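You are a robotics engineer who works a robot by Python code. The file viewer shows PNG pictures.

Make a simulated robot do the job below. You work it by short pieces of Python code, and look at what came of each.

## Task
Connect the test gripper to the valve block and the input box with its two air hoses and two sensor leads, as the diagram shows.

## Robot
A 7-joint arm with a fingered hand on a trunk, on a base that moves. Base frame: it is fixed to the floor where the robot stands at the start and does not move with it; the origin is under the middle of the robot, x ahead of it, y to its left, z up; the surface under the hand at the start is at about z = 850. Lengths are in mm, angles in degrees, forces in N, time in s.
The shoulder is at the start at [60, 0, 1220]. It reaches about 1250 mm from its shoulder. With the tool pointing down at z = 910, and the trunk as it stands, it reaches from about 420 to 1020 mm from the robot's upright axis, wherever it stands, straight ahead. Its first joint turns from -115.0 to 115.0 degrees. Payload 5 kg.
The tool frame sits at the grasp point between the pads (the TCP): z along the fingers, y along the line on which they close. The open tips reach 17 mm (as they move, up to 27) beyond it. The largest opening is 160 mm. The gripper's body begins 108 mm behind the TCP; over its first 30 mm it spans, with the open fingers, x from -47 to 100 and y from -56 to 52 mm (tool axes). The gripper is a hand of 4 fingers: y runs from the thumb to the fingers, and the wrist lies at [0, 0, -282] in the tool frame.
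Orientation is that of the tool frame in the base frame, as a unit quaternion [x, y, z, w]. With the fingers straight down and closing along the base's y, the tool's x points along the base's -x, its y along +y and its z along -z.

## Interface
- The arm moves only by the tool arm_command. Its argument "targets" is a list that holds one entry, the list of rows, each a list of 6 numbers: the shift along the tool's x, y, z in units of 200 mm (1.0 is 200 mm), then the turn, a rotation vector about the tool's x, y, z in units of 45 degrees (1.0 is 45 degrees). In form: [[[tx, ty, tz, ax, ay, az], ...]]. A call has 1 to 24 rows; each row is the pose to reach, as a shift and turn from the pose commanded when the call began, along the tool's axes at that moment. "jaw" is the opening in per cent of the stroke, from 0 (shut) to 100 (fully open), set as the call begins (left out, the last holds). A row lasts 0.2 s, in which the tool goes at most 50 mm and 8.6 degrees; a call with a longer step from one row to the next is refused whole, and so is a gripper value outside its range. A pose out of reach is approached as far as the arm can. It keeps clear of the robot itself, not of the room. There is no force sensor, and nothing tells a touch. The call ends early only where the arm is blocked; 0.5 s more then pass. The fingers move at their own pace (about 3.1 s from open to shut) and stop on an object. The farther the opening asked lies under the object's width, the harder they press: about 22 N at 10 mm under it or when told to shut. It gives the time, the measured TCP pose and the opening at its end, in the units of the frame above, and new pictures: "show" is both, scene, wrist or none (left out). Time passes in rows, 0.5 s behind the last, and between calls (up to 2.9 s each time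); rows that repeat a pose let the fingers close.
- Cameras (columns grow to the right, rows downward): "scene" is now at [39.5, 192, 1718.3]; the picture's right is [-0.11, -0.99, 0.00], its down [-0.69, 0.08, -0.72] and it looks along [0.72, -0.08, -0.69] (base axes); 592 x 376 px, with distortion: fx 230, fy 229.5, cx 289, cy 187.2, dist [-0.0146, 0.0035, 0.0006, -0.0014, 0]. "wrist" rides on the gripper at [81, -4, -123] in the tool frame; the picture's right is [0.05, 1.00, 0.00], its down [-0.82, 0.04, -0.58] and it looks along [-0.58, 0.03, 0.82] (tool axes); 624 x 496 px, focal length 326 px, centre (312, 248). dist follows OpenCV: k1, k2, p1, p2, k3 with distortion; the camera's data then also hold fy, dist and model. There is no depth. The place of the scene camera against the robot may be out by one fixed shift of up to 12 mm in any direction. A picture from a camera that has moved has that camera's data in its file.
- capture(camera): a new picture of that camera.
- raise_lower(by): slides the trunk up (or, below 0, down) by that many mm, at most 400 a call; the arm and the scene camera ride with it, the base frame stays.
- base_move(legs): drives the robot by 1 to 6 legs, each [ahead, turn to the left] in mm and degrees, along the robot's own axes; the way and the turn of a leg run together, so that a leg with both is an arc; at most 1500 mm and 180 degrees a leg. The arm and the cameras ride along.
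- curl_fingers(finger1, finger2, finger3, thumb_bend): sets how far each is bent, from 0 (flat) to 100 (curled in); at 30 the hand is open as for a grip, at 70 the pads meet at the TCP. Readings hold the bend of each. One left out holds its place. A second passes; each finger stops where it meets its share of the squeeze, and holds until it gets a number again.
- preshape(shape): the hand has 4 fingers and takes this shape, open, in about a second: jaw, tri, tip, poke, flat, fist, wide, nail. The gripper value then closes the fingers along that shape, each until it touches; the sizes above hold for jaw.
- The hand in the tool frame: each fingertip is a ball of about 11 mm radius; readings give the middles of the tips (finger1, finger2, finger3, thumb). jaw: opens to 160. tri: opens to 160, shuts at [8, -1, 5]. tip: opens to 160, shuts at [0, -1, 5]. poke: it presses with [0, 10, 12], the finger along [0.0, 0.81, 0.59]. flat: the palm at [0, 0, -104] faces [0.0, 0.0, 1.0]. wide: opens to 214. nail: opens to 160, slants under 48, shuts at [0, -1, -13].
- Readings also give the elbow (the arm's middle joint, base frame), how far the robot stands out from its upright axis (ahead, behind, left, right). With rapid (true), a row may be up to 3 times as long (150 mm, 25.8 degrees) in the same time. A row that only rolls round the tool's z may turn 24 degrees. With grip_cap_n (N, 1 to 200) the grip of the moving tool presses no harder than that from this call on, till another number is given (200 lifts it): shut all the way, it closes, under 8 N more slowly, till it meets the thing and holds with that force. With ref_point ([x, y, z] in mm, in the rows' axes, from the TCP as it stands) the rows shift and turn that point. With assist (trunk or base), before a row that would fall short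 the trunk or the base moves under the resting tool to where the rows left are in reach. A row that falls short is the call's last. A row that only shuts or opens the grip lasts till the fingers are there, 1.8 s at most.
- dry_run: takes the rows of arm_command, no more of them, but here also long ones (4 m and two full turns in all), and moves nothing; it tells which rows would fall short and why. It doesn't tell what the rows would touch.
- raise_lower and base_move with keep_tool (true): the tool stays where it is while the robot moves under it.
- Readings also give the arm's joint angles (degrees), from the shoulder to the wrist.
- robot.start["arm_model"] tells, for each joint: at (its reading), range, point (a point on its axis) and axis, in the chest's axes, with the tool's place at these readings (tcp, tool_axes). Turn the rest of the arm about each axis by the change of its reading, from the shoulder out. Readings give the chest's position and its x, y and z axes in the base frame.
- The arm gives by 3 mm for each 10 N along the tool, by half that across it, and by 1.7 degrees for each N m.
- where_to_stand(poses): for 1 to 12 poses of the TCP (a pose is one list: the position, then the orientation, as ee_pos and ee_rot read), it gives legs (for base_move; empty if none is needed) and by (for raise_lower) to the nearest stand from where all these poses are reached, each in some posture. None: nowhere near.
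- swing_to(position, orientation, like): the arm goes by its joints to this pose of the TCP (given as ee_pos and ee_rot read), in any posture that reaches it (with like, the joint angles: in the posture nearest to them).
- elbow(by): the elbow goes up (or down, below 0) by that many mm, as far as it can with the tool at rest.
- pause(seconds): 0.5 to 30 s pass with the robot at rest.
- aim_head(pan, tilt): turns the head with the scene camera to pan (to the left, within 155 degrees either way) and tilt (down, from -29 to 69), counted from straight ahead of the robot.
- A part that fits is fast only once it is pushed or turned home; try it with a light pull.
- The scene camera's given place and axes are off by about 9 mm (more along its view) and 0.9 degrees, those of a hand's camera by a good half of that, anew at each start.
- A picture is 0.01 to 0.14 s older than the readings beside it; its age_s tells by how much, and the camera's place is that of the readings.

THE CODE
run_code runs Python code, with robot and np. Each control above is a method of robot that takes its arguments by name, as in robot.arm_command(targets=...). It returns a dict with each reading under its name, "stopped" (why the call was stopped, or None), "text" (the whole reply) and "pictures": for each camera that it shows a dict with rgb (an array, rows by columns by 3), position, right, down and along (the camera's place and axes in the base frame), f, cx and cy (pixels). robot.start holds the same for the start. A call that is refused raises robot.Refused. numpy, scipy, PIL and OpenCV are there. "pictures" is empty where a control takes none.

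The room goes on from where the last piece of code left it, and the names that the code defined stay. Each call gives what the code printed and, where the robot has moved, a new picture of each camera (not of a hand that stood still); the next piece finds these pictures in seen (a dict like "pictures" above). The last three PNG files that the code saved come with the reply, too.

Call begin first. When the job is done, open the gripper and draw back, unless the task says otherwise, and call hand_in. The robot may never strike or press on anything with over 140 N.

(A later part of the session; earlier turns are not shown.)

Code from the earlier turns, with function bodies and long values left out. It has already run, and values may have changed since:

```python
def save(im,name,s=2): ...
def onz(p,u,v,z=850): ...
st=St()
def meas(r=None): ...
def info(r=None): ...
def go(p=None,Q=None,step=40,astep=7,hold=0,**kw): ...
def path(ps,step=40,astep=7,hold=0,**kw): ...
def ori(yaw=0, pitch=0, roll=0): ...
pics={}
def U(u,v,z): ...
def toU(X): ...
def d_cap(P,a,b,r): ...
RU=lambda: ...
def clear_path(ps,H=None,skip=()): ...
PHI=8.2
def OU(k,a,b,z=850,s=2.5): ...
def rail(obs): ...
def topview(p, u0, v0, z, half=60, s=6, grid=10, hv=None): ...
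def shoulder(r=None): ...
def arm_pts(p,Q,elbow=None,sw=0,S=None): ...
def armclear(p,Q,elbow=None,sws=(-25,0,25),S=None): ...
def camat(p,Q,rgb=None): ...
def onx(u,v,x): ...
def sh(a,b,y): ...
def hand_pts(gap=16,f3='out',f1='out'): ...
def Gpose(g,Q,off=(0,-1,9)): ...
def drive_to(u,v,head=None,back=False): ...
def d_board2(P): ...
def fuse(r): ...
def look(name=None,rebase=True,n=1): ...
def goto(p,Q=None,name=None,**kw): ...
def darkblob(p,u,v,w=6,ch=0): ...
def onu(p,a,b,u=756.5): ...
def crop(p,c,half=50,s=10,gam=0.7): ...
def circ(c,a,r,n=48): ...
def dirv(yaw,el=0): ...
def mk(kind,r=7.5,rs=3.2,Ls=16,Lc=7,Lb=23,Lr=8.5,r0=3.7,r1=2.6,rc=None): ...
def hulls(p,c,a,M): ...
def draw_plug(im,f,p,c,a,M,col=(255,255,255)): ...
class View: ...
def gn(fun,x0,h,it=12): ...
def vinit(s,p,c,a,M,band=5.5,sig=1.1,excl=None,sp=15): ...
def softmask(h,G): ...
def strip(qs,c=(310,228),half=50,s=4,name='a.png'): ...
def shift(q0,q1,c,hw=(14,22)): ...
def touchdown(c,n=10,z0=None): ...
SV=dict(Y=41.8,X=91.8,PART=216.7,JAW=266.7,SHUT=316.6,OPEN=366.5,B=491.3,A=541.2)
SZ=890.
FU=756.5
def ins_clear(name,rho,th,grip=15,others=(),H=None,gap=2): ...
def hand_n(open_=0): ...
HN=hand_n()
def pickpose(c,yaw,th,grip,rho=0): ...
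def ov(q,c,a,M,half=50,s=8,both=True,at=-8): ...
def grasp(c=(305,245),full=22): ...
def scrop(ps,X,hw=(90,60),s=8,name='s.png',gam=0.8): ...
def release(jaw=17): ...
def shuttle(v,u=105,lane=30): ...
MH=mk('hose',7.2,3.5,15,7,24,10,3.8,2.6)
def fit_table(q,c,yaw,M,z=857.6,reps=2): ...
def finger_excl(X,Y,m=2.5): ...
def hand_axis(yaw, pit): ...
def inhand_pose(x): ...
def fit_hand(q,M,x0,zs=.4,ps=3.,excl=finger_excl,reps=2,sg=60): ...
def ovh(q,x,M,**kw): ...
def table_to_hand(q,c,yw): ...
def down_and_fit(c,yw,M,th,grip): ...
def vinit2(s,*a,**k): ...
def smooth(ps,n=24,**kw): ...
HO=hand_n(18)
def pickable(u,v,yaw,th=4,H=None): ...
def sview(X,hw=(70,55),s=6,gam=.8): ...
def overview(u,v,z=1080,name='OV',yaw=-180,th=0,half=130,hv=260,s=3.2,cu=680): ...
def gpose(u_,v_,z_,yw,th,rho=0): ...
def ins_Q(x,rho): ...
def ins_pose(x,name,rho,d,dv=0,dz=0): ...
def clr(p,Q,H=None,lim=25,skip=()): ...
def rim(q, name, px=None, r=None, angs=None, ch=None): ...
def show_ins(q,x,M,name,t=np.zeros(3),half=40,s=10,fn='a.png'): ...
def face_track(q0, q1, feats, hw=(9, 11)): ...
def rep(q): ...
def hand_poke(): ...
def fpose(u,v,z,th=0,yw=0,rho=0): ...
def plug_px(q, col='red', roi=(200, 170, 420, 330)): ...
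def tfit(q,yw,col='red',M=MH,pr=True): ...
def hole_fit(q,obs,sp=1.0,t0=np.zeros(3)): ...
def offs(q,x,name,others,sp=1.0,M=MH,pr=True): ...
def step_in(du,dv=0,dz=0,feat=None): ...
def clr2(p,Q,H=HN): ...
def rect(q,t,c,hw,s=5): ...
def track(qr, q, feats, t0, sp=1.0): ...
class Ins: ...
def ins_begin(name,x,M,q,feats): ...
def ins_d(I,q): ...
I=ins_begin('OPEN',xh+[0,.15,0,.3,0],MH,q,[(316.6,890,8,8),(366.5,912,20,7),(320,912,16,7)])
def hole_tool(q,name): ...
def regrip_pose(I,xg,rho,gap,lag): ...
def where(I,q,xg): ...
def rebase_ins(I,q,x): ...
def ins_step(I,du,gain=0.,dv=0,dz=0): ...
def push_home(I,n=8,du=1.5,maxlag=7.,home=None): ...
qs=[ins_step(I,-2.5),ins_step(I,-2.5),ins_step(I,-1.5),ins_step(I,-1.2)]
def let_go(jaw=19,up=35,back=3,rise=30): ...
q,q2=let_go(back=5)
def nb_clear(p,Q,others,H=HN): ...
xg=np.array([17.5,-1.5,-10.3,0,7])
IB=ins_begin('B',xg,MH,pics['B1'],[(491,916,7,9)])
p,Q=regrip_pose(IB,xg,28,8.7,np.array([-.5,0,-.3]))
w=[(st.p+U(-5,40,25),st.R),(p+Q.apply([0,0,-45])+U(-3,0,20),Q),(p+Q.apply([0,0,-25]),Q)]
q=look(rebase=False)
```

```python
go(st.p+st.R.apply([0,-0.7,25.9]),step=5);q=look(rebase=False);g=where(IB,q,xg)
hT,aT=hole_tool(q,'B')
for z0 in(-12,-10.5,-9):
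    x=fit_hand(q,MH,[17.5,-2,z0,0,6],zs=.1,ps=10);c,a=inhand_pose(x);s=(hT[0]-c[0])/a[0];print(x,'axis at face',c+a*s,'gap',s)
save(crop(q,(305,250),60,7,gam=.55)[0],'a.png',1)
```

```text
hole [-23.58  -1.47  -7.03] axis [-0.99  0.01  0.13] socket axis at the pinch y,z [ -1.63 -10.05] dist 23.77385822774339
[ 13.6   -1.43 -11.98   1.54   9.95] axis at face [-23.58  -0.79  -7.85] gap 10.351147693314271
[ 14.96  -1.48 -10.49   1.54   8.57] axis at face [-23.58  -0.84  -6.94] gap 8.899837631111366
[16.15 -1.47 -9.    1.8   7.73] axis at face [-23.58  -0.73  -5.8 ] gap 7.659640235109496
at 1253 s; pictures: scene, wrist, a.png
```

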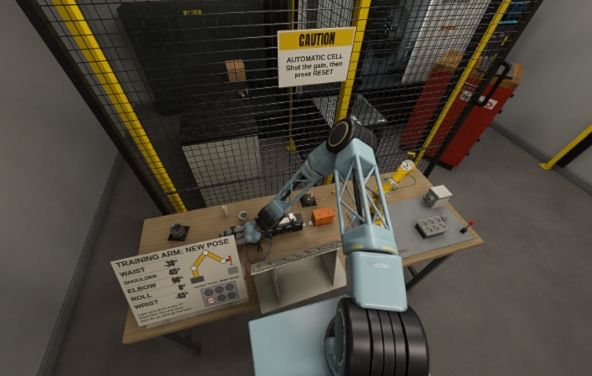

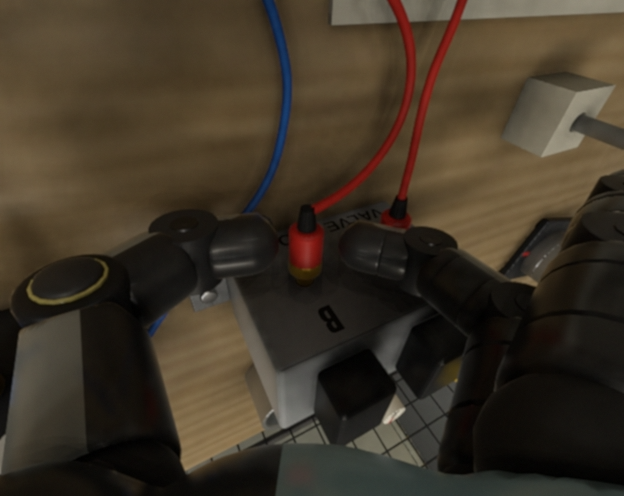

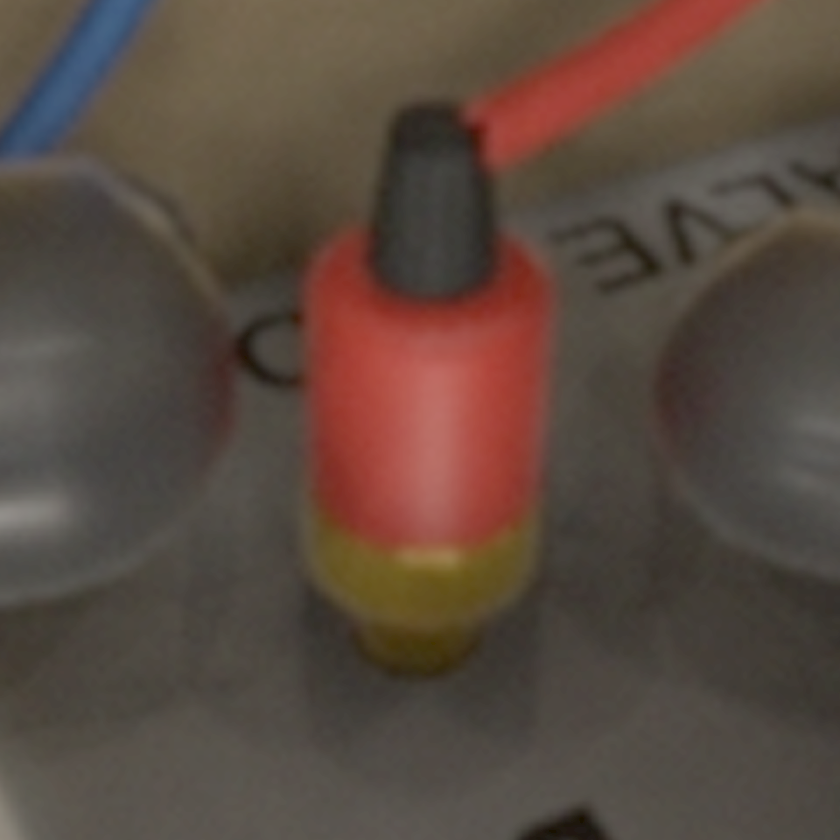

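```python
go(st.p+U(-2.3,0,0)+st.R.apply([0,0,.5]));q=look(rebase=False);g=where(IB,q,xg)
def close_air():
    r=go(jaw=0,grip_cap_n=5,hold=9);print(r['width'],r['fingertips'])
    r=go(jaw=0,grip_cap_n=12,hold=6);r=go(jaw=0,grip_cap_n=22,hold=8);print(r['width'],r['fingertips'])
    robot.curl_fingers(finger1=0,finger3=0);r=robot.pause(seconds=3);print(r['bend'])
close_air();q1=look(rebase=False);g=where(IB,q1,xg)
go(st.p+U(-6,0,0),step=1.5);q2=look(rebase=False);print(shift(q1,q2,(305,218),(9,9)),toU(q2['ee'][0]-st.p));where(IB,q2,xg)
go(st.p+U(-10,0,0),step=2.5);q3=look(rebase=False);print(shift(q1,q3,(305,218),(9,9)),toU(q3['ee'][0]-st.p))
x=fit_hand(q3,MH,[17,g[1],g[2],0,7.5],zs=.2);print(x)
strip([q1,q2,q3],c=(305,255),half=55,s=5)
```

```text
hole [-25.44  -1.91  -7.18] axis [-0.99  0.01  0.13] socket axis at the pinch y,z [ -2.1  -10.51] dist 25.66084370547093
8.9 [[30.3, 100.7, 0.9], [-0.1, 13.8, -11.6], [-29.7, 103.2, 1.7], [0.3, -18.7, -13.8]]
6.6 [[29.9, 95.2, 4.1], [-0.2, 11.8, -11.9], [-30.3, 99.3, 3.1], [0.3, -18.2, -13.6]]
[4.0, 74.0, 0.0, 58.0]
hole [-25.89  -2.26  -6.76] axis [-0.99  0.01  0.13] socket axis at the pinch y,z [ -2.43 -10.12] dist 26.103814349565848
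[0.59 0.44] [1.98 1.92 1.23]
hole [-31.65  -2.68  -6.97] axis [-0.99  0.01  0.13] socket axis at the pinch y,z [ -2.91 -11.09] dist 31.920487213158392
[0.33 0.59] [ 2.39  1.67 -0.1 ]
[ 17.55  -2.39 -10.1    0.85   7.31]
at 1268 s; pictures: scene, wrist, a.png
```

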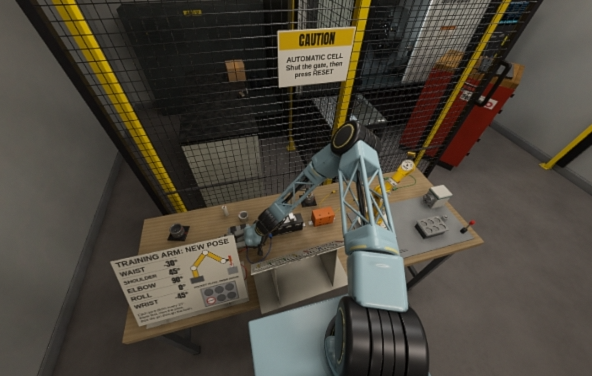

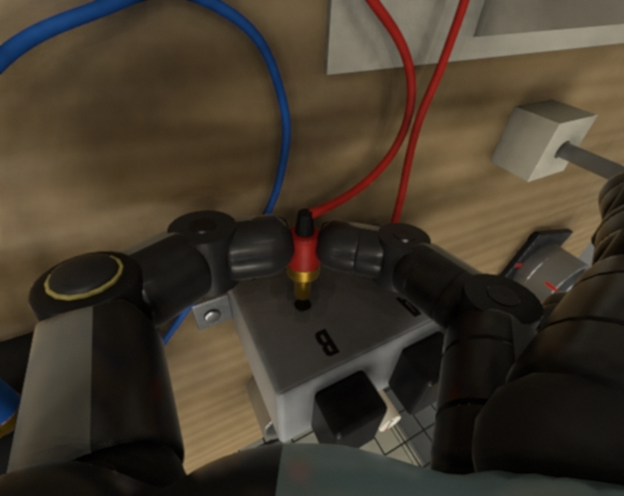

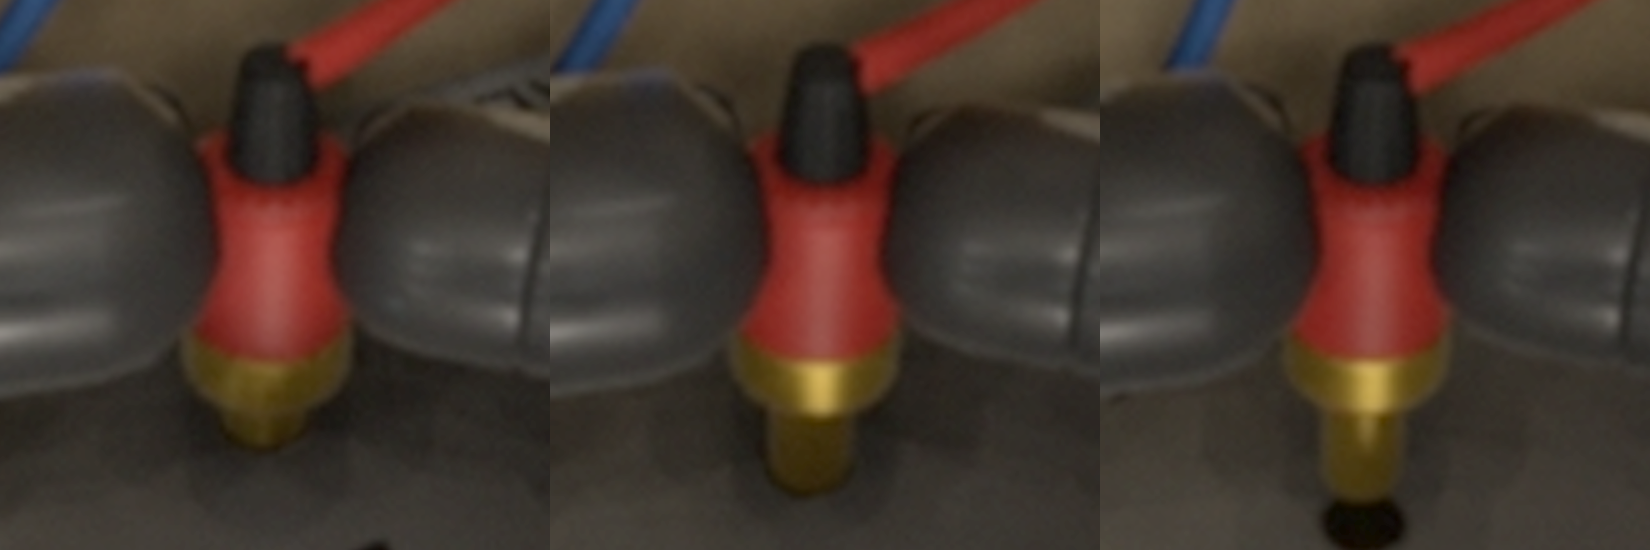

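```python
xh=np.array([17.5,-2.4,-10.1,0.5,7.3]);rho=22
w=[ins_pose(xh,'B',28,34,dz=20,dv=-5),ins_pose(xh,'B',25,36,dz=65,dv=-50),ins_pose(xh,'SHUT',rho,36,dz=65,dv=20),ins_pose(xh,'SHUT',rho,32,dz=25),ins_pose(xh,'SHUT',rho,29)]
print(clear_path(w,HN),armclear(*w[-1]))
smooth(w[:3],n=22);smooth(w[3:],n=12);go(hold=2);info()
q=look('S0',rebase=False);x=fit_hand(q,MH,xh,zs=.2);print(x,shift(q3,q,(305,218),(8,8)))
for k in('SHUT','JAW'): print(rim(q,k))
d=offs(q,xh,'SHUT',['SHUT','JAW'],sp=2);show_ins(q,xh,MH,'SHUT',q['t'],half=50,s=8)
```

```text
(18.9, 'board') [(108, 'board'), (108, 'board'), (108, 'board')]
t 1276.2 pos [657.7, 420.3, 882.1] rot [-0.049, 0.978, 0.196, 0.048] w 129.3 stopped None 
  J [30.6, 71.7, 27.8, 114.9, 40.7, -4.6, -149.3] elbow [581.4, 113.7, 1555.5] base [66.9, 272.0, 7.8] chest z 1435.2
[ 17.44  -2.39 -10.09   0.46   9.13] [0.29 2.03]
(array([302.98, 308.58]), array([756.5 , 316.73, 890.99]), np.float64(4.079129700666806))
(array([205.09, 338.  ]), array([756.5 , 266.16, 891.03]), np.float64(2.858966481098551))
t [-1.77 -0.37  2.24] read-cmd [ 0.43 -0.01  0.67] hole-tip [10.86 -0.06  1.6 ] axis [-0.5  -0.02] res [-0.01  0.03  0.01 -0.04]
at 1277 s; pictures: scene, wrist, a.png
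```

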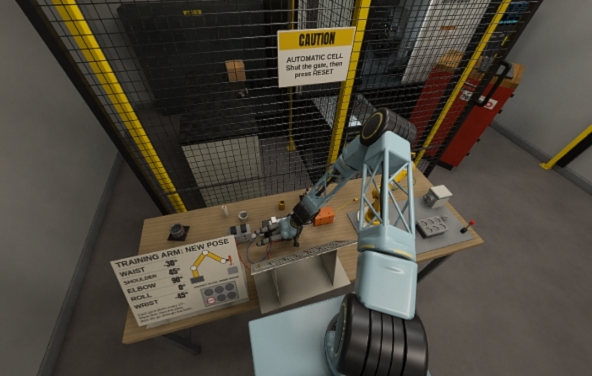

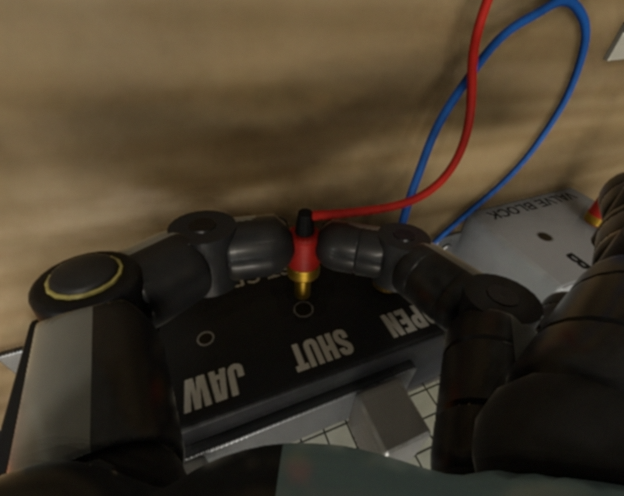

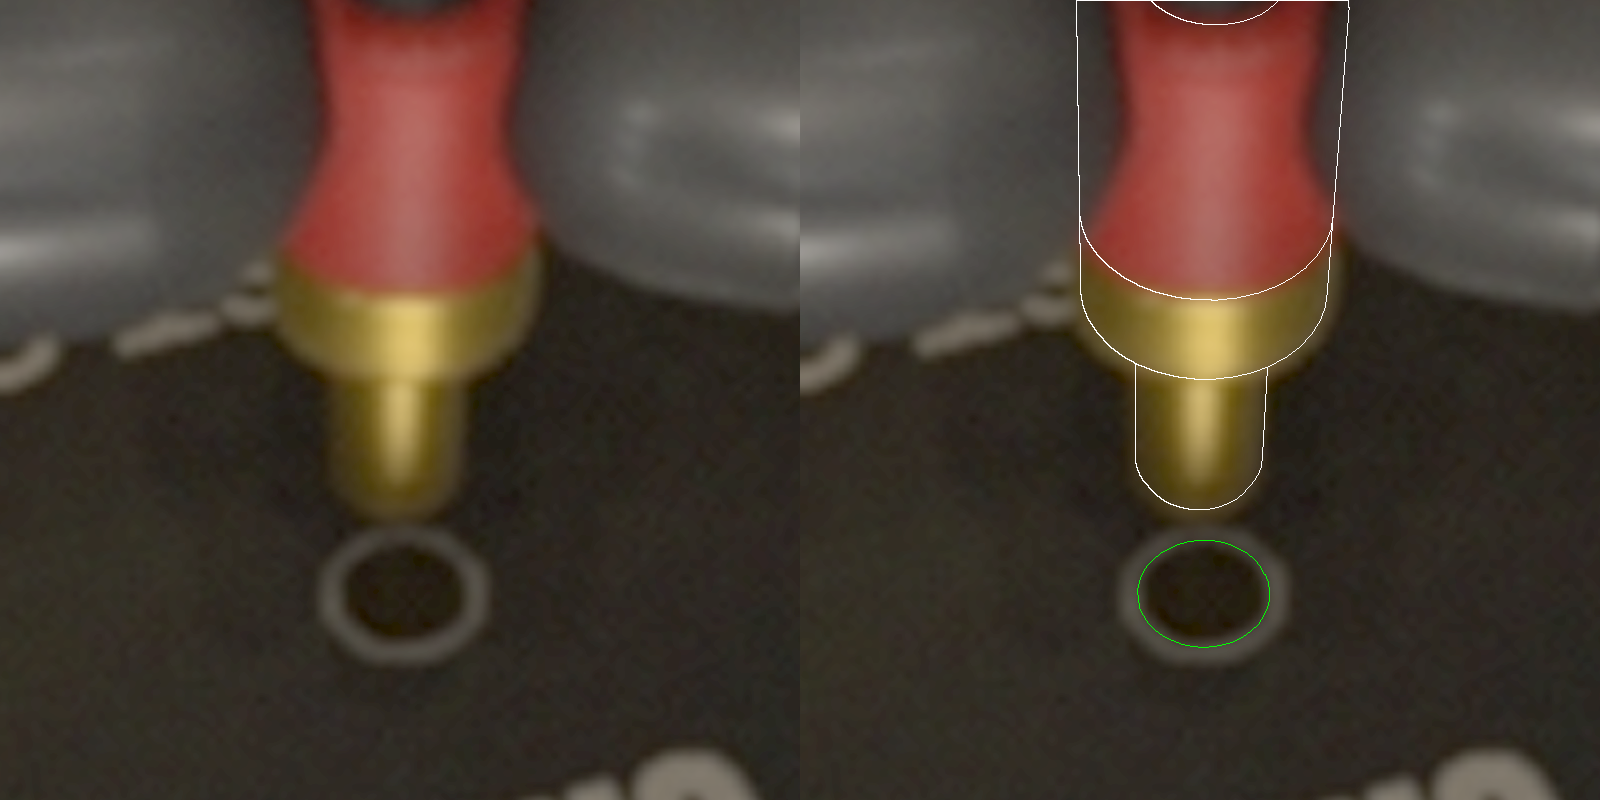

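```python
I=ins_begin('SHUT',xh+[0.3,0,-0.2,0,0],MH,q,[(266.7,890,7,7),(316.6,916,19,7),(268,916,15,7)]);I.boot=(304,268);print(I.d)
qs=[ins_step(I,3.5,.8),ins_step(I,2.5,.6),ins_step(I,2,.6),ins_step(I,1.5,.5)];I.lag0=I.lag[0]
for i in range(5):
    qs.append(ins_step(I,1.6))
    if abs(I.slip[1])>1.6 or I.lag0-I.lag[0]>1.6: break
save(np.hstack([crop(q,(303,280),28,4,gam=.55)[0] for q in qs[2:]]),'a.png',1)
```

```text
[10.58  0.02  1.42]
cmd [3.5  0.02 1.13] hole-tip [ 7.14 -0.21  0.76] lag [0.36 0.21 0.23] boot [ 0.08 -0.01] [0.99, 0.97, 0.97] rot [-0.1 -0.1  0.5]
cmd [ 6.   -0.11  1.59] hole-tip [ 5.19  0.38 -0.12] lag [-0.19 -0.29  0.63] boot [0.09 0.  ] [0.99, 0.97, 0.97] rot [-0.1 -0.1  0.4]
cmd [8.   0.12 1.52] hole-tip [ 2.85 -0.03  0.02] lag [ 0.17 -0.07  0.54] boot [ 0.1  -0.02] [0.98, 0.97, 0.96] rot [-0.2 -0.2  0.5]
cmd [9.5  0.1  1.53] hole-tip [ 1.49 -0.78  0.18] lag [0.01 0.69 0.41] boot [-0.15  0.03] [0.98, 0.97, 0.93] rot [-0.2 -0.1  0.5]
cmd [11.1   0.1   1.53] hole-tip [-0.46 -0.19  0.28] lag [0.37 0.1  0.3 ] boot [ 0.06 -0.03] [0.97, 0.97, 0.94] rot [-0.1 -0.2  0.5]
cmd [12.7   0.1   1.53] hole-tip [-1.86 -0.78  0.46] lag [0.17 0.71 0.12] boot [-0.09  0.08] [0.96, 0.97, 0.9] rot [-0.1 -0.1  0.5]
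cmd [14.3   0.1   1.53] hole-tip [-3.19 -0.36  0.13] lag [-0.1   0.28  0.47] boot [ 0.26 -0.26] [0.93, 0.97, 0.91] rot [-0.1 -0.1  0.5]
cmd [15.9   0.1   1.53] hole-tip [-4.4  -0.32 -0.13] lag [-0.49  0.24  0.67] boot [ 0.23 -0.74] [0.87, 0.97, 0.9] rot [-0.2 -0.2  0.5]
cmd [17.5   0.1   1.53] hole-tip [-5.26 -0.13  0.07] lag [-1.23  0.02  0.47] boot [ 0.47 -0.98] [0.84, 0.97, 0.9] rot [-0.1 -0.2  0.5]
at 1286 s; pictures: scene, wrist, a.png
```

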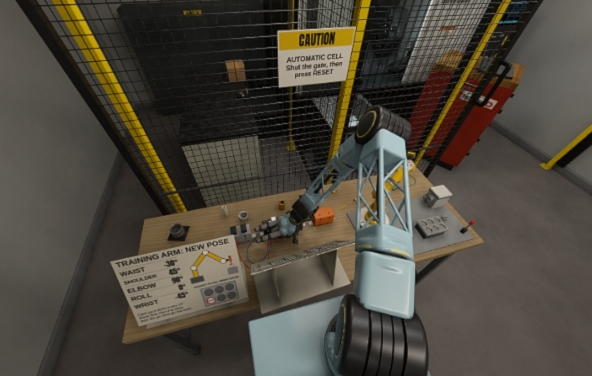

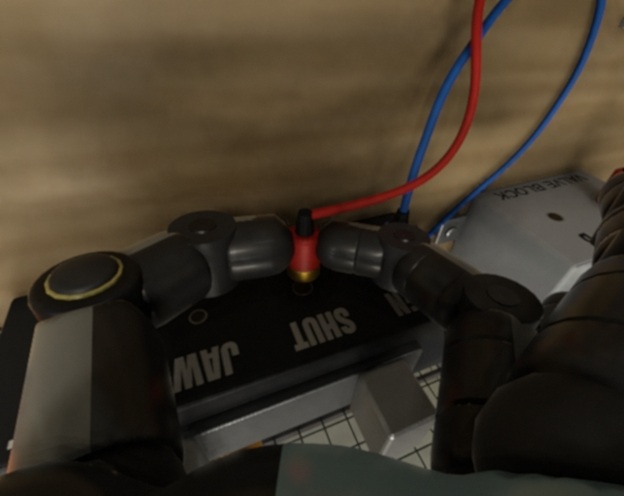

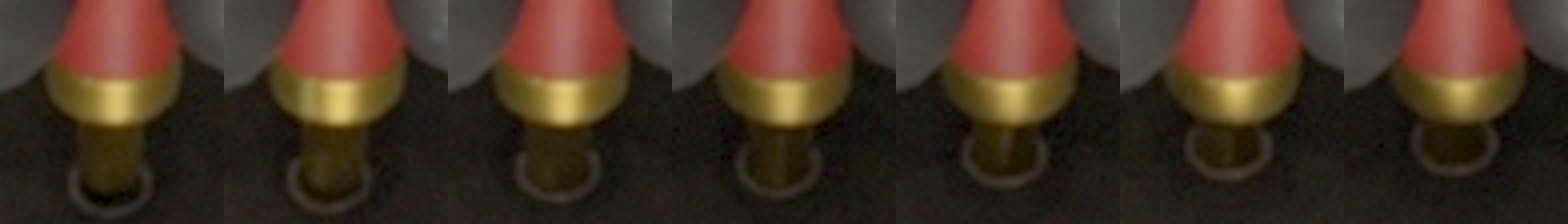

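```python
rebase_ins(I,I.q,I.x);I.boot=(304,228);I.feats=I.feats[1:]
qs=push_home(I,n=7,du=1.8,maxlag=4.5)
save(np.hstack([crop(q,(303,255),45,3,gam=.55)[0] for q in qs]),'a.png',1)
```

```text
cmd [19.3   0.1   1.53] hole-tip [-7.33 -0.3  -0.53] lag [-0.96  0.22  1.12] boot [0.06 0.35] [0.97, 0.88] rot [-0.2 -0.1  0.5]
cmd [21.1   0.1   1.53] hole-tip [-8.95  0.11 -0.32] lag [-1.14 -0.19  0.91] boot [-0.03  0.27] [0.97, 0.86] rot [-0.1 -0.1  0.5]
cmd [22.9   0.1   1.53] hole-tip [-10.15  -0.14  -0.16] lag [-1.75  0.07  0.75] boot [0.11 0.08] [0.97, 0.84] rot [-0.2 -0.1  0.5]
cmd [24.7   0.1   1.53] hole-tip [-11.05  -0.11  -0.21] lag [-2.64  0.07  0.8 ] boot [ 0.18 -0.17] [0.97, 0.84] rot [-0.2 -0.2  0.6]
cmd [26.5   0.1   1.53] hole-tip [-11.96  -0.07  -0.47] lag [-3.54 -0.    1.11] boot [ 0.1  -0.43] [0.97, 0.82] rot [-0.3 -0.1  0.5]
cmd [28.3   0.1   1.53] hole-tip [-14.03  -0.13  -0.39] lag [-3.26  0.06  1.  ] boot [ 0.09 -0.23] [0.96, 0.83] rot [-0.2 -0.1  0.5]
cmd [30.1   0.1   1.53] hole-tip [-16.09  -0.18  -0.38] lag [-3.    0.13  0.97] boot [ 0.2  -0.19] [0.96, 0.85] rot [-0.2 -0.2  0.6]
at 1293 s; pictures: scene, wrist, a.png
```

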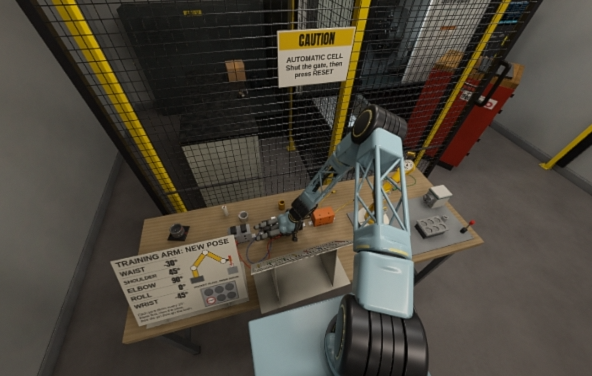

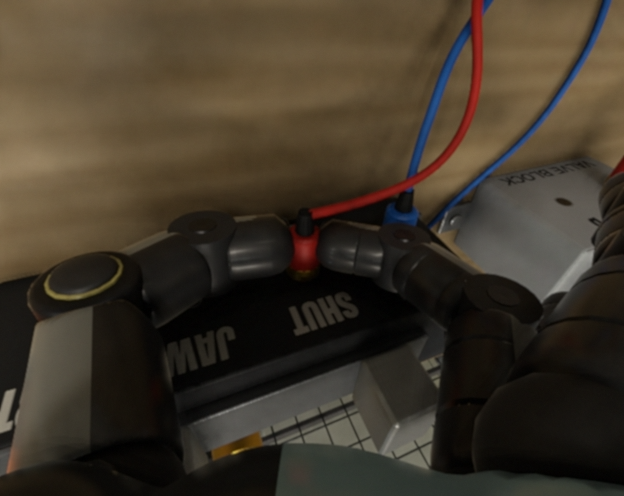

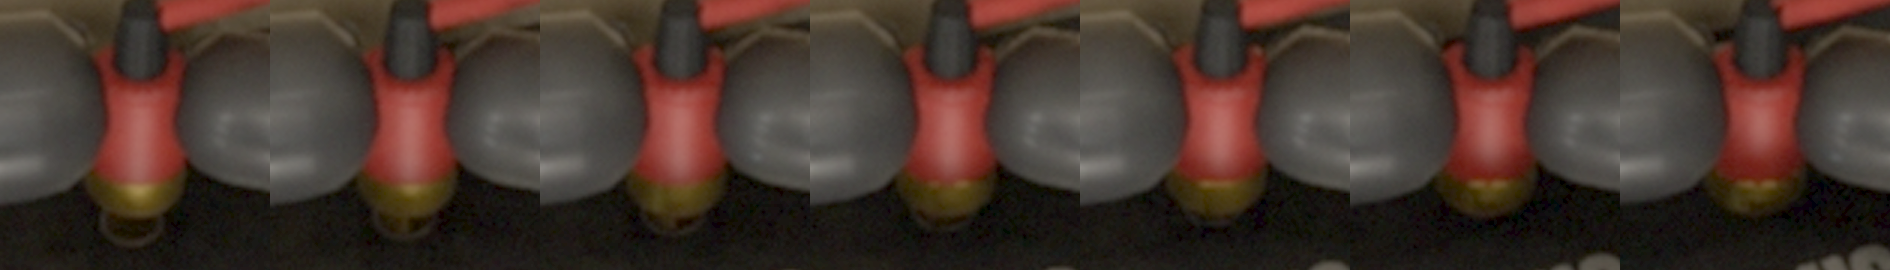

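```python
qs=push_home(I,n=4,du=1.2,maxlag=5.5)
def pull_test(I,pull=2.6):
    for i in range(6):
        du=max(-2.5,I.lag[0]-I.lag0-pull)
        if du>-.4: break
        ins_step(I,du)
    d=I.d[0];ins_step(I,I.lag[0]-I.lag0);return d
print('pull');pull_test(I)
```

```text
cmd [31.3   0.1   1.53] hole-tip [-16.34  -0.22  -0.43] lag [-3.94  0.23  1.04] boot [ 0.13 -0.5 ] [0.96, 0.85] rot [-0.2 -0.2  0.7]
cmd [32.5   0.1   1.53] hole-tip [-16.49  -0.2   -0.49] lag [-5.    0.19  1.12] boot [ 0.13 -0.65] [0.96, 0.85] rot [-0.2 -0.1  0.6]
pull
cmd [30.    0.1   1.53] hole-tip [-16.36  -0.01  -0.62] lag [-2.61 -0.04  1.18] boot [ 0.2  -0.25] [0.96, 0.83] rot [-0.2 -0.2  0.5]
cmd [27.5   0.1   1.53] hole-tip [-16.11  -0.02  -0.65] lag [-0.37 -0.04  1.2 ] boot [0.08 0.25] [0.96, 0.84] rot [-0.2 -0.2  0.5]
cmd [25.    0.1   1.53] hole-tip [-15.69   0.02  -0.68] lag [ 1.69 -0.14  1.26] boot [0.13 0.99] [0.97, 0.84] rot [-0.2 -0.1  0.4]
cmd [24.08  0.1   1.53] hole-tip [-15.63   0.03  -0.69] lag [ 2.56 -0.15  1.27] boot [0.11 0.94] [0.96, 0.83] rot [-0.2 -0.1  0.4]
cmd [26.62  0.1   1.53] hole-tip [-15.77   0.11  -0.45] lag [ 0.14 -0.25  1.05] boot [0.14 0.37] [0.97, 0.83] rot [-0.2 -0.1  0.4]
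at 1300 s; pictures: scene, wrist
```

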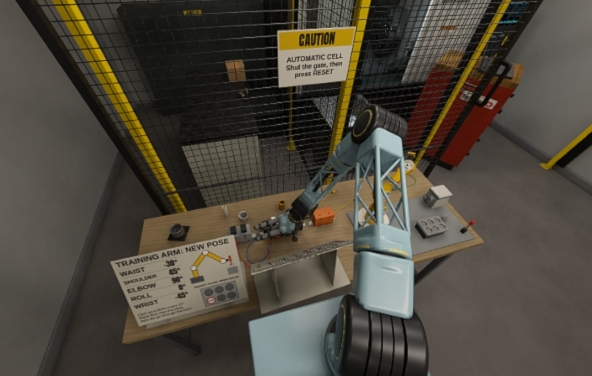

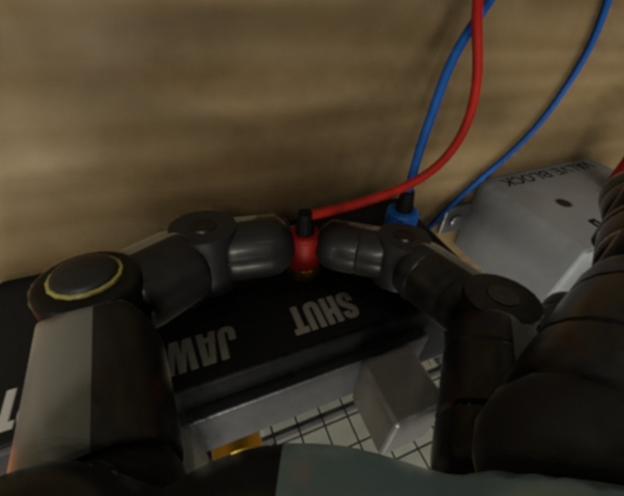

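```python
print(nb_clear(st.p,st.R,['OPEN'],hand_n(14)))
q,q2=let_go(jaw=14,back=3,rise=50)
go(U(760,350,1070),ori(PHI));robot.preshape(shape='wide');go(U(860,400,1070),ori(PHI,-15));q3=look('blue1');info()
save(np.hstack([crop(q,(305,245),60,5,gam=.55)[0],crop(q2,(330,180),100,3,gam=.55)[0]]),'a.png',1)
save(topview(q3,850,400,854,130,3.4,grid=20,hv=180),'ov.png',1)
```

```text
7.4
(9.2, 'grip')
t 1309.8 pos [792.6, 518.2, 1066.9] rot [-0.073, 0.989, -0.009, -0.128] w 212.4 stopped None 
  J [-17.2, 58.4, -10.7, 81.8, 14.2, 55.9, -89.5] elbow [535.5, 466.0, 1659.9] base [67.0, 272.0, 7.8] chest z 1433.7
at 1310 s; pictures: scene, wrist, a.png, ov.png
```

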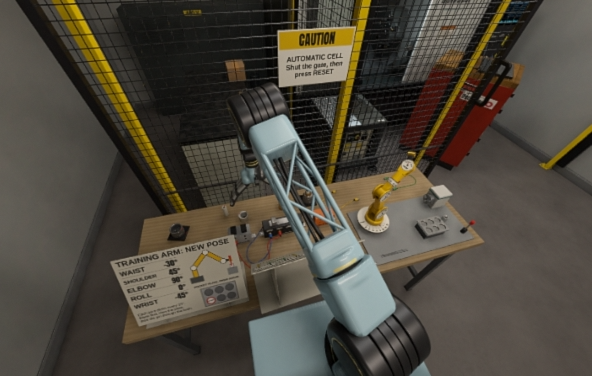

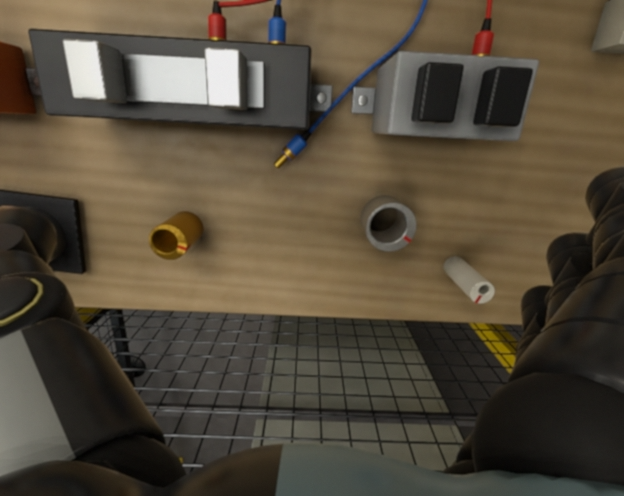

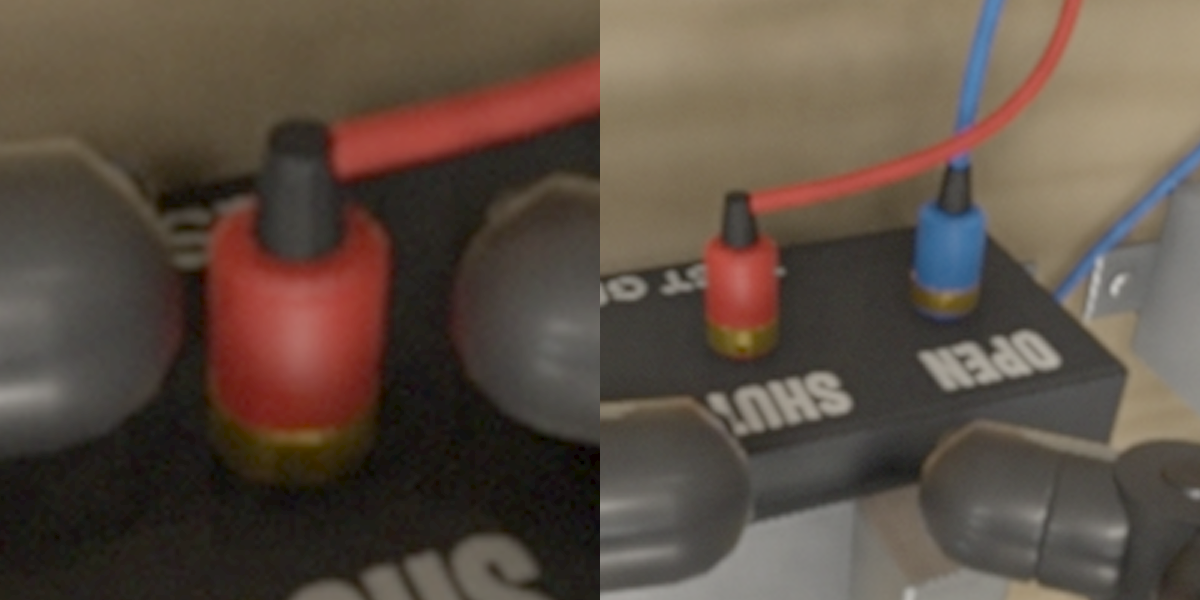

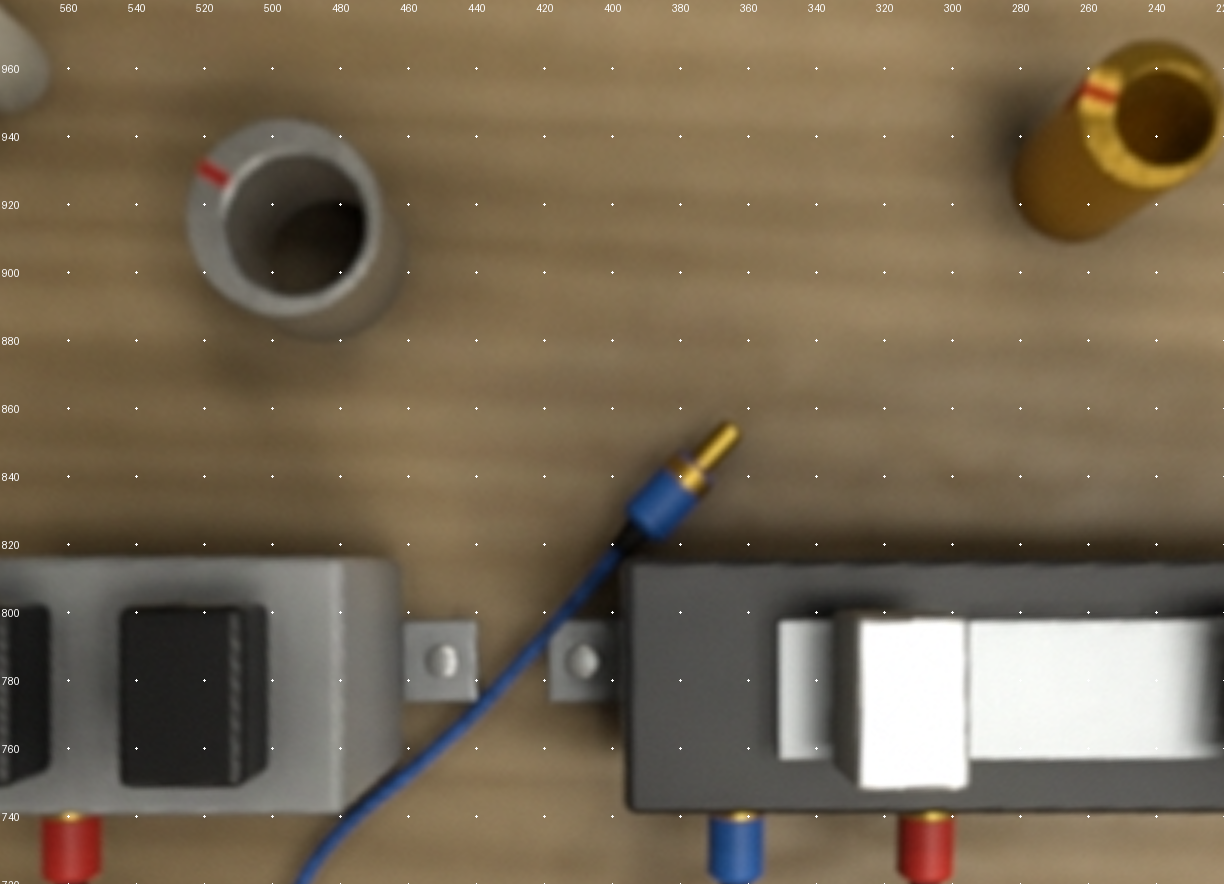

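```python
for u_ in(835,850,865,880,895,910):
    for v_ in(360,380,400,415,430,445):
        ok=[y for y in range(-180,180,10) if pickable(u_,v_,y,th=3)>=1.5]
        if ok: print(u_,v_,ok)
```

```text
835 400 [-120]
835 415 [-110, -100, -90]
835 430 [-100, -90]
850 400 [-120, -110]
850 415 [-170, -110, -100, -90]
850 430 [-170, -100, -90]
850 445 [-170]
865 380 [-180]
865 400 [-180, -120, -110]
865 415 [-170, -160, -110, -100, -90]
865 430 [-170, -160, -100, -90, -80]
865 445 [-170, -160]
880 360 [170]
880 380 [-120, 170]
880 400 [-160, -130, -120, -110, -100]
880 415 [-160, -140, -110, -100, -90]
880 430 [-150, -140, -100, -90, -80]
880 445 [-140]
895 360 [-120, -60, -50, -40]
895 380 [-130, -120, -110, -60, -50]
895 400 [-140, -130, -120, -110, -100, -60, -50]
895 415 [-140, -130, -120, -110, -100, -90, -60, -50]
895 430 [-130, -120, -100, -90, -80, -70, -60]
910 360 [-130, -120, -110, -100, -90, -80, -70, -60, -50, -40, 40]
910 380 [-140, -130, -120, -110, -100, -90, -80, -70, -60, -50, -40, 50]
910 400 [-140, -130, -120, -110, -100, -90, -80, -70, -60, -50, -40]
910 415 [-130, -120, -110, -100, -90, -80, -70, -60, -50, -40]
910 430 [-120, -110, -100, -90, -80, -70, -60, -50]
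910 445 [-90, -80, -70]
at 1310 s; pictures: none, as the robot has not moved
```

```python
go(U(870,450,1070),ori(PHI-90));go(U(850,500,1040),ori(PHI-180),grip_cap_n=200)
robot.preshape(shape='nail');r=robot.curl_fingers(finger1=0,finger2=0,finger3=30,thumb_bend=0)
r=robot.pause(seconds=1);r=robot.curl_fingers(finger1=0,finger2=0,finger3=30,thumb_bend=0);r=robot.pause(seconds=2);print(r['fingertips'],r['bend'])
F3=np.array(r['fingertips'][2]);F3[0]=-30
def hand_poke(F3,kn):
    P=[]
    def seg(a,b,r0,r1,n=6):
        for t in np.linspace(0,1,n): P.append(list(np.array(a)+(np.array(b)-np.array(a))*t)+[r0+(r1-r0)*t])
    seg(F3,kn[0],11,11.5,4);seg(kn[0],kn[1],11.5,12.5);seg(kn[1],[-30,33,-108],12.5,13.5)
    for x in(30,0): seg([x,126,-16],[x,33,-108],11,13.5,24)
    seg([0,-113,-9],[0,-40,-112],13,16,20)
    return np.vstack([np.array(P,float),HN[-36:]])
HP=hand_poke(F3,[[-30,93,-18],[-30,78,-55]])
for yw_ in(-180,-170,-190):
  for a in[(797,418,863),(830,420,863),(870,425,863)]: print(yw_,a,clr(*fpose(*a,0,yw_),HP,lim=25))
info()
```

```text
[[29.9, 126.1, -16.3], [0.1, 126.6, -17.2], [-30.7, 90.2, 7.1], [0.4, -113.2, -9.6]] [0.0, 0.0, 30.0, 0.0]
-180 (797, 418, 863) {'grip': 0.7, 'valve': 3.4, 'table': 2.0}
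-180 (830, 420, 863) {'grip': 14.5, 'valve': 13.2, 'table': 2.0}
-180 (870, 425, 863) {'table': 2.0}
-170 (797, 418, 863) {'grip': 4.8, 'valve': -0.5, 'table': 2.0}
-170 (830, 420, 863) {'grip': 14.8, 'valve': 9.1, 'table': 2.0}
-170 (870, 425, 863) {'table': 2.0}
-190 (797, 418, 863) {'grip': -5.7, 'valve': 8.2, 'table': 2.0}
-190 (830, 420, 863) {'grip': 14.2, 'valve': 16.4, 'table': 2.0}
-190 (870, 425, 863) {'tube': 5.9, 'table': 2.0}
t 1315.9 pos [769.1, 614.2, 1039.9] rot [0.998, 0.068, 0.0, 0.002] w 212.4 stopped None 
  J [-49.4, 66.5, -46.1, 91.5, 59.9, 49.7, 69.0] elbow [406.6, 659.2, 1603.9] base [66.9, 272.0, 7.8] chest z 1433.6
at 1322 s; pictures: scene, wrist
```

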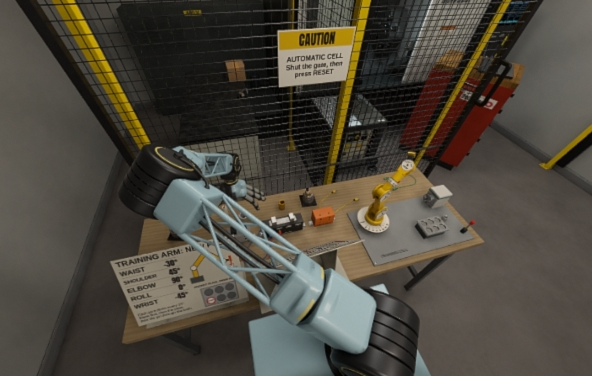

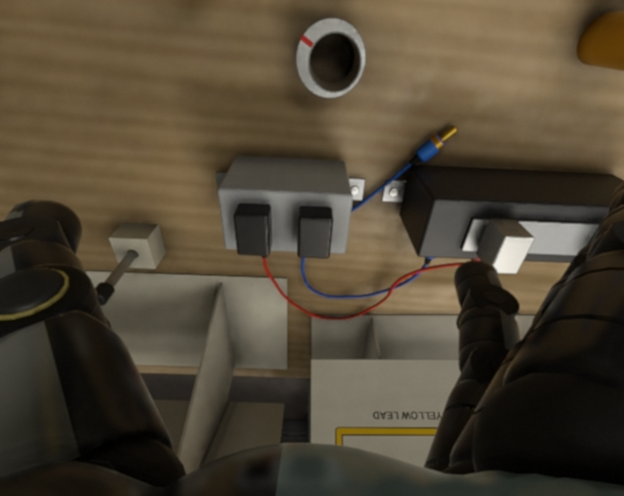

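```python
a0=(801,415,863,4,-177);print(clr(*fpose(*a0),HP,lim=25))
go(*fpose(815,422,960,4,-177),step=25);print(armclear(*meas(),np.array(st.r['elbow'])))
go(*fpose(803,417,895,4,-177),step=15);q=look('pk2');print(armclear(*meas(),np.array(st.r['elbow'])),toU(q['ee'][0]+q['ee'][1].apply(q['tips'][2])))
save(topview(q,815,410,853,45,9,grid=10,hv=60),'ov.png',1)
```

```text
{'grip': 4.8, 'valve': 2.1, 'table': 2.0}
[(154, 'board2')]
[(109, 'board2')] [801.57 413.49 897.41]
at 1325 s; pictures: scene, wrist, ov.png
```

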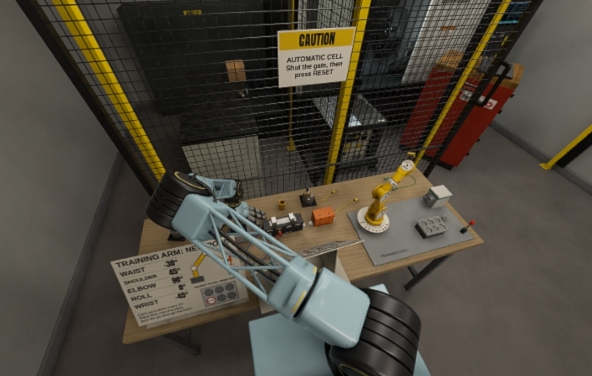

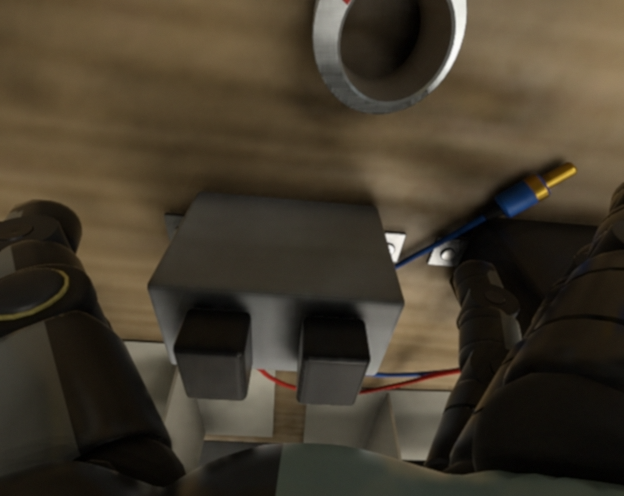

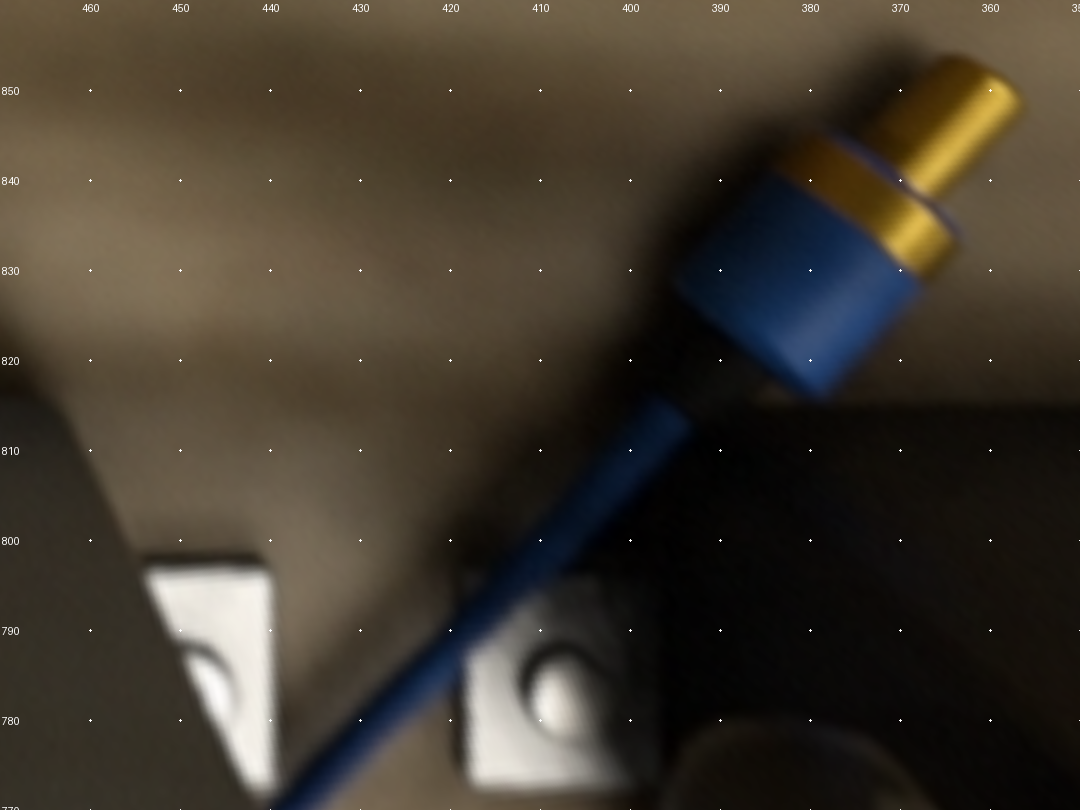

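```python
def ftip(q): return toU(q['ee'][0]+q['ee'][1].apply(q['tips'][2]))
go(*fpose(803.5,416,872,4,-177),step=6);q=look(rebase=False);print(ftip(q))
go(*fpose(803.5,416,862,4,-177),step=2.5);q=look(rebase=False);print(ftip(q),q['tips'][2]);qs=[q]
for a in[(818,414,862.5,3,-178),(845,414,862.5,0,-180),(872,412,862.5,0,-180)]:
    go(*fpose(*a),step=5);q=look(rebase=False);qs.append(q);print(ftip(q),q['tips'][2])
strip(qs,c=(510,225),half=100,s=2)
```

```text
[803.04 417.88 872.03]
[804.19 417.48 865.67] [-29.7  90.7   5.5]
[818.91 415.67 863.16] [-29.6  90.3   6.9]
[845.01 415.9  861.4 ] [-29.6  90.3   6.9]
[872.68 414.46 862.85] [-29.6  90.3   6.9]
at 1335 s; pictures: scene, wrist, a.png
```

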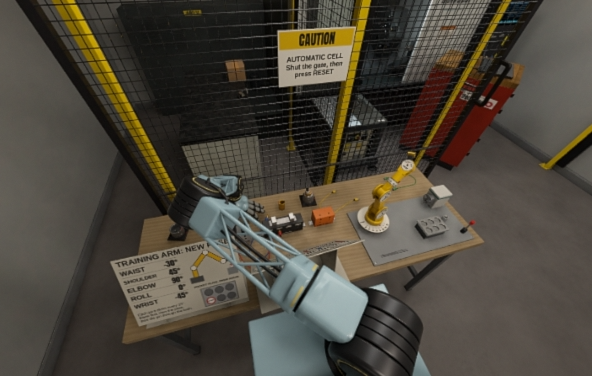

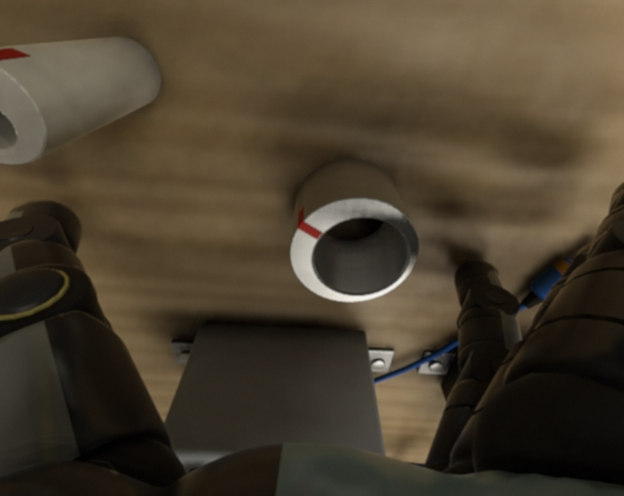

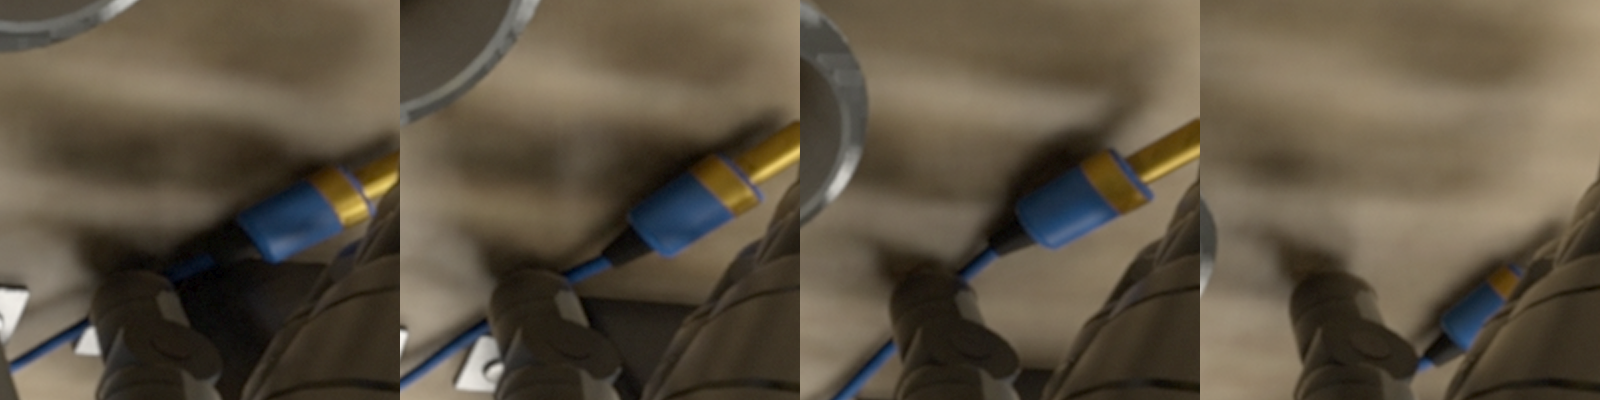

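```python
go(*fpose(862,400,900,0,-180),step=10);go(*fpose(850,340,960,0,-180),step=20);robot.pause(seconds=2);q=look('pk3')
save(topview(q,850,400,855,60,7,grid=10,hv=80),'ov.png',1)
px=plug_px(q,'blue',(0,0,624,400));c,yw=fit_table(q,onz(q,*px,857.6)+dirv(-40)*14,-40,MH);print(toU(c),yw)
```

```text
[880.54 358.2  857.6 ] -29.540455428854838
at 1341 s; pictures: scene, wrist, ov.png
```

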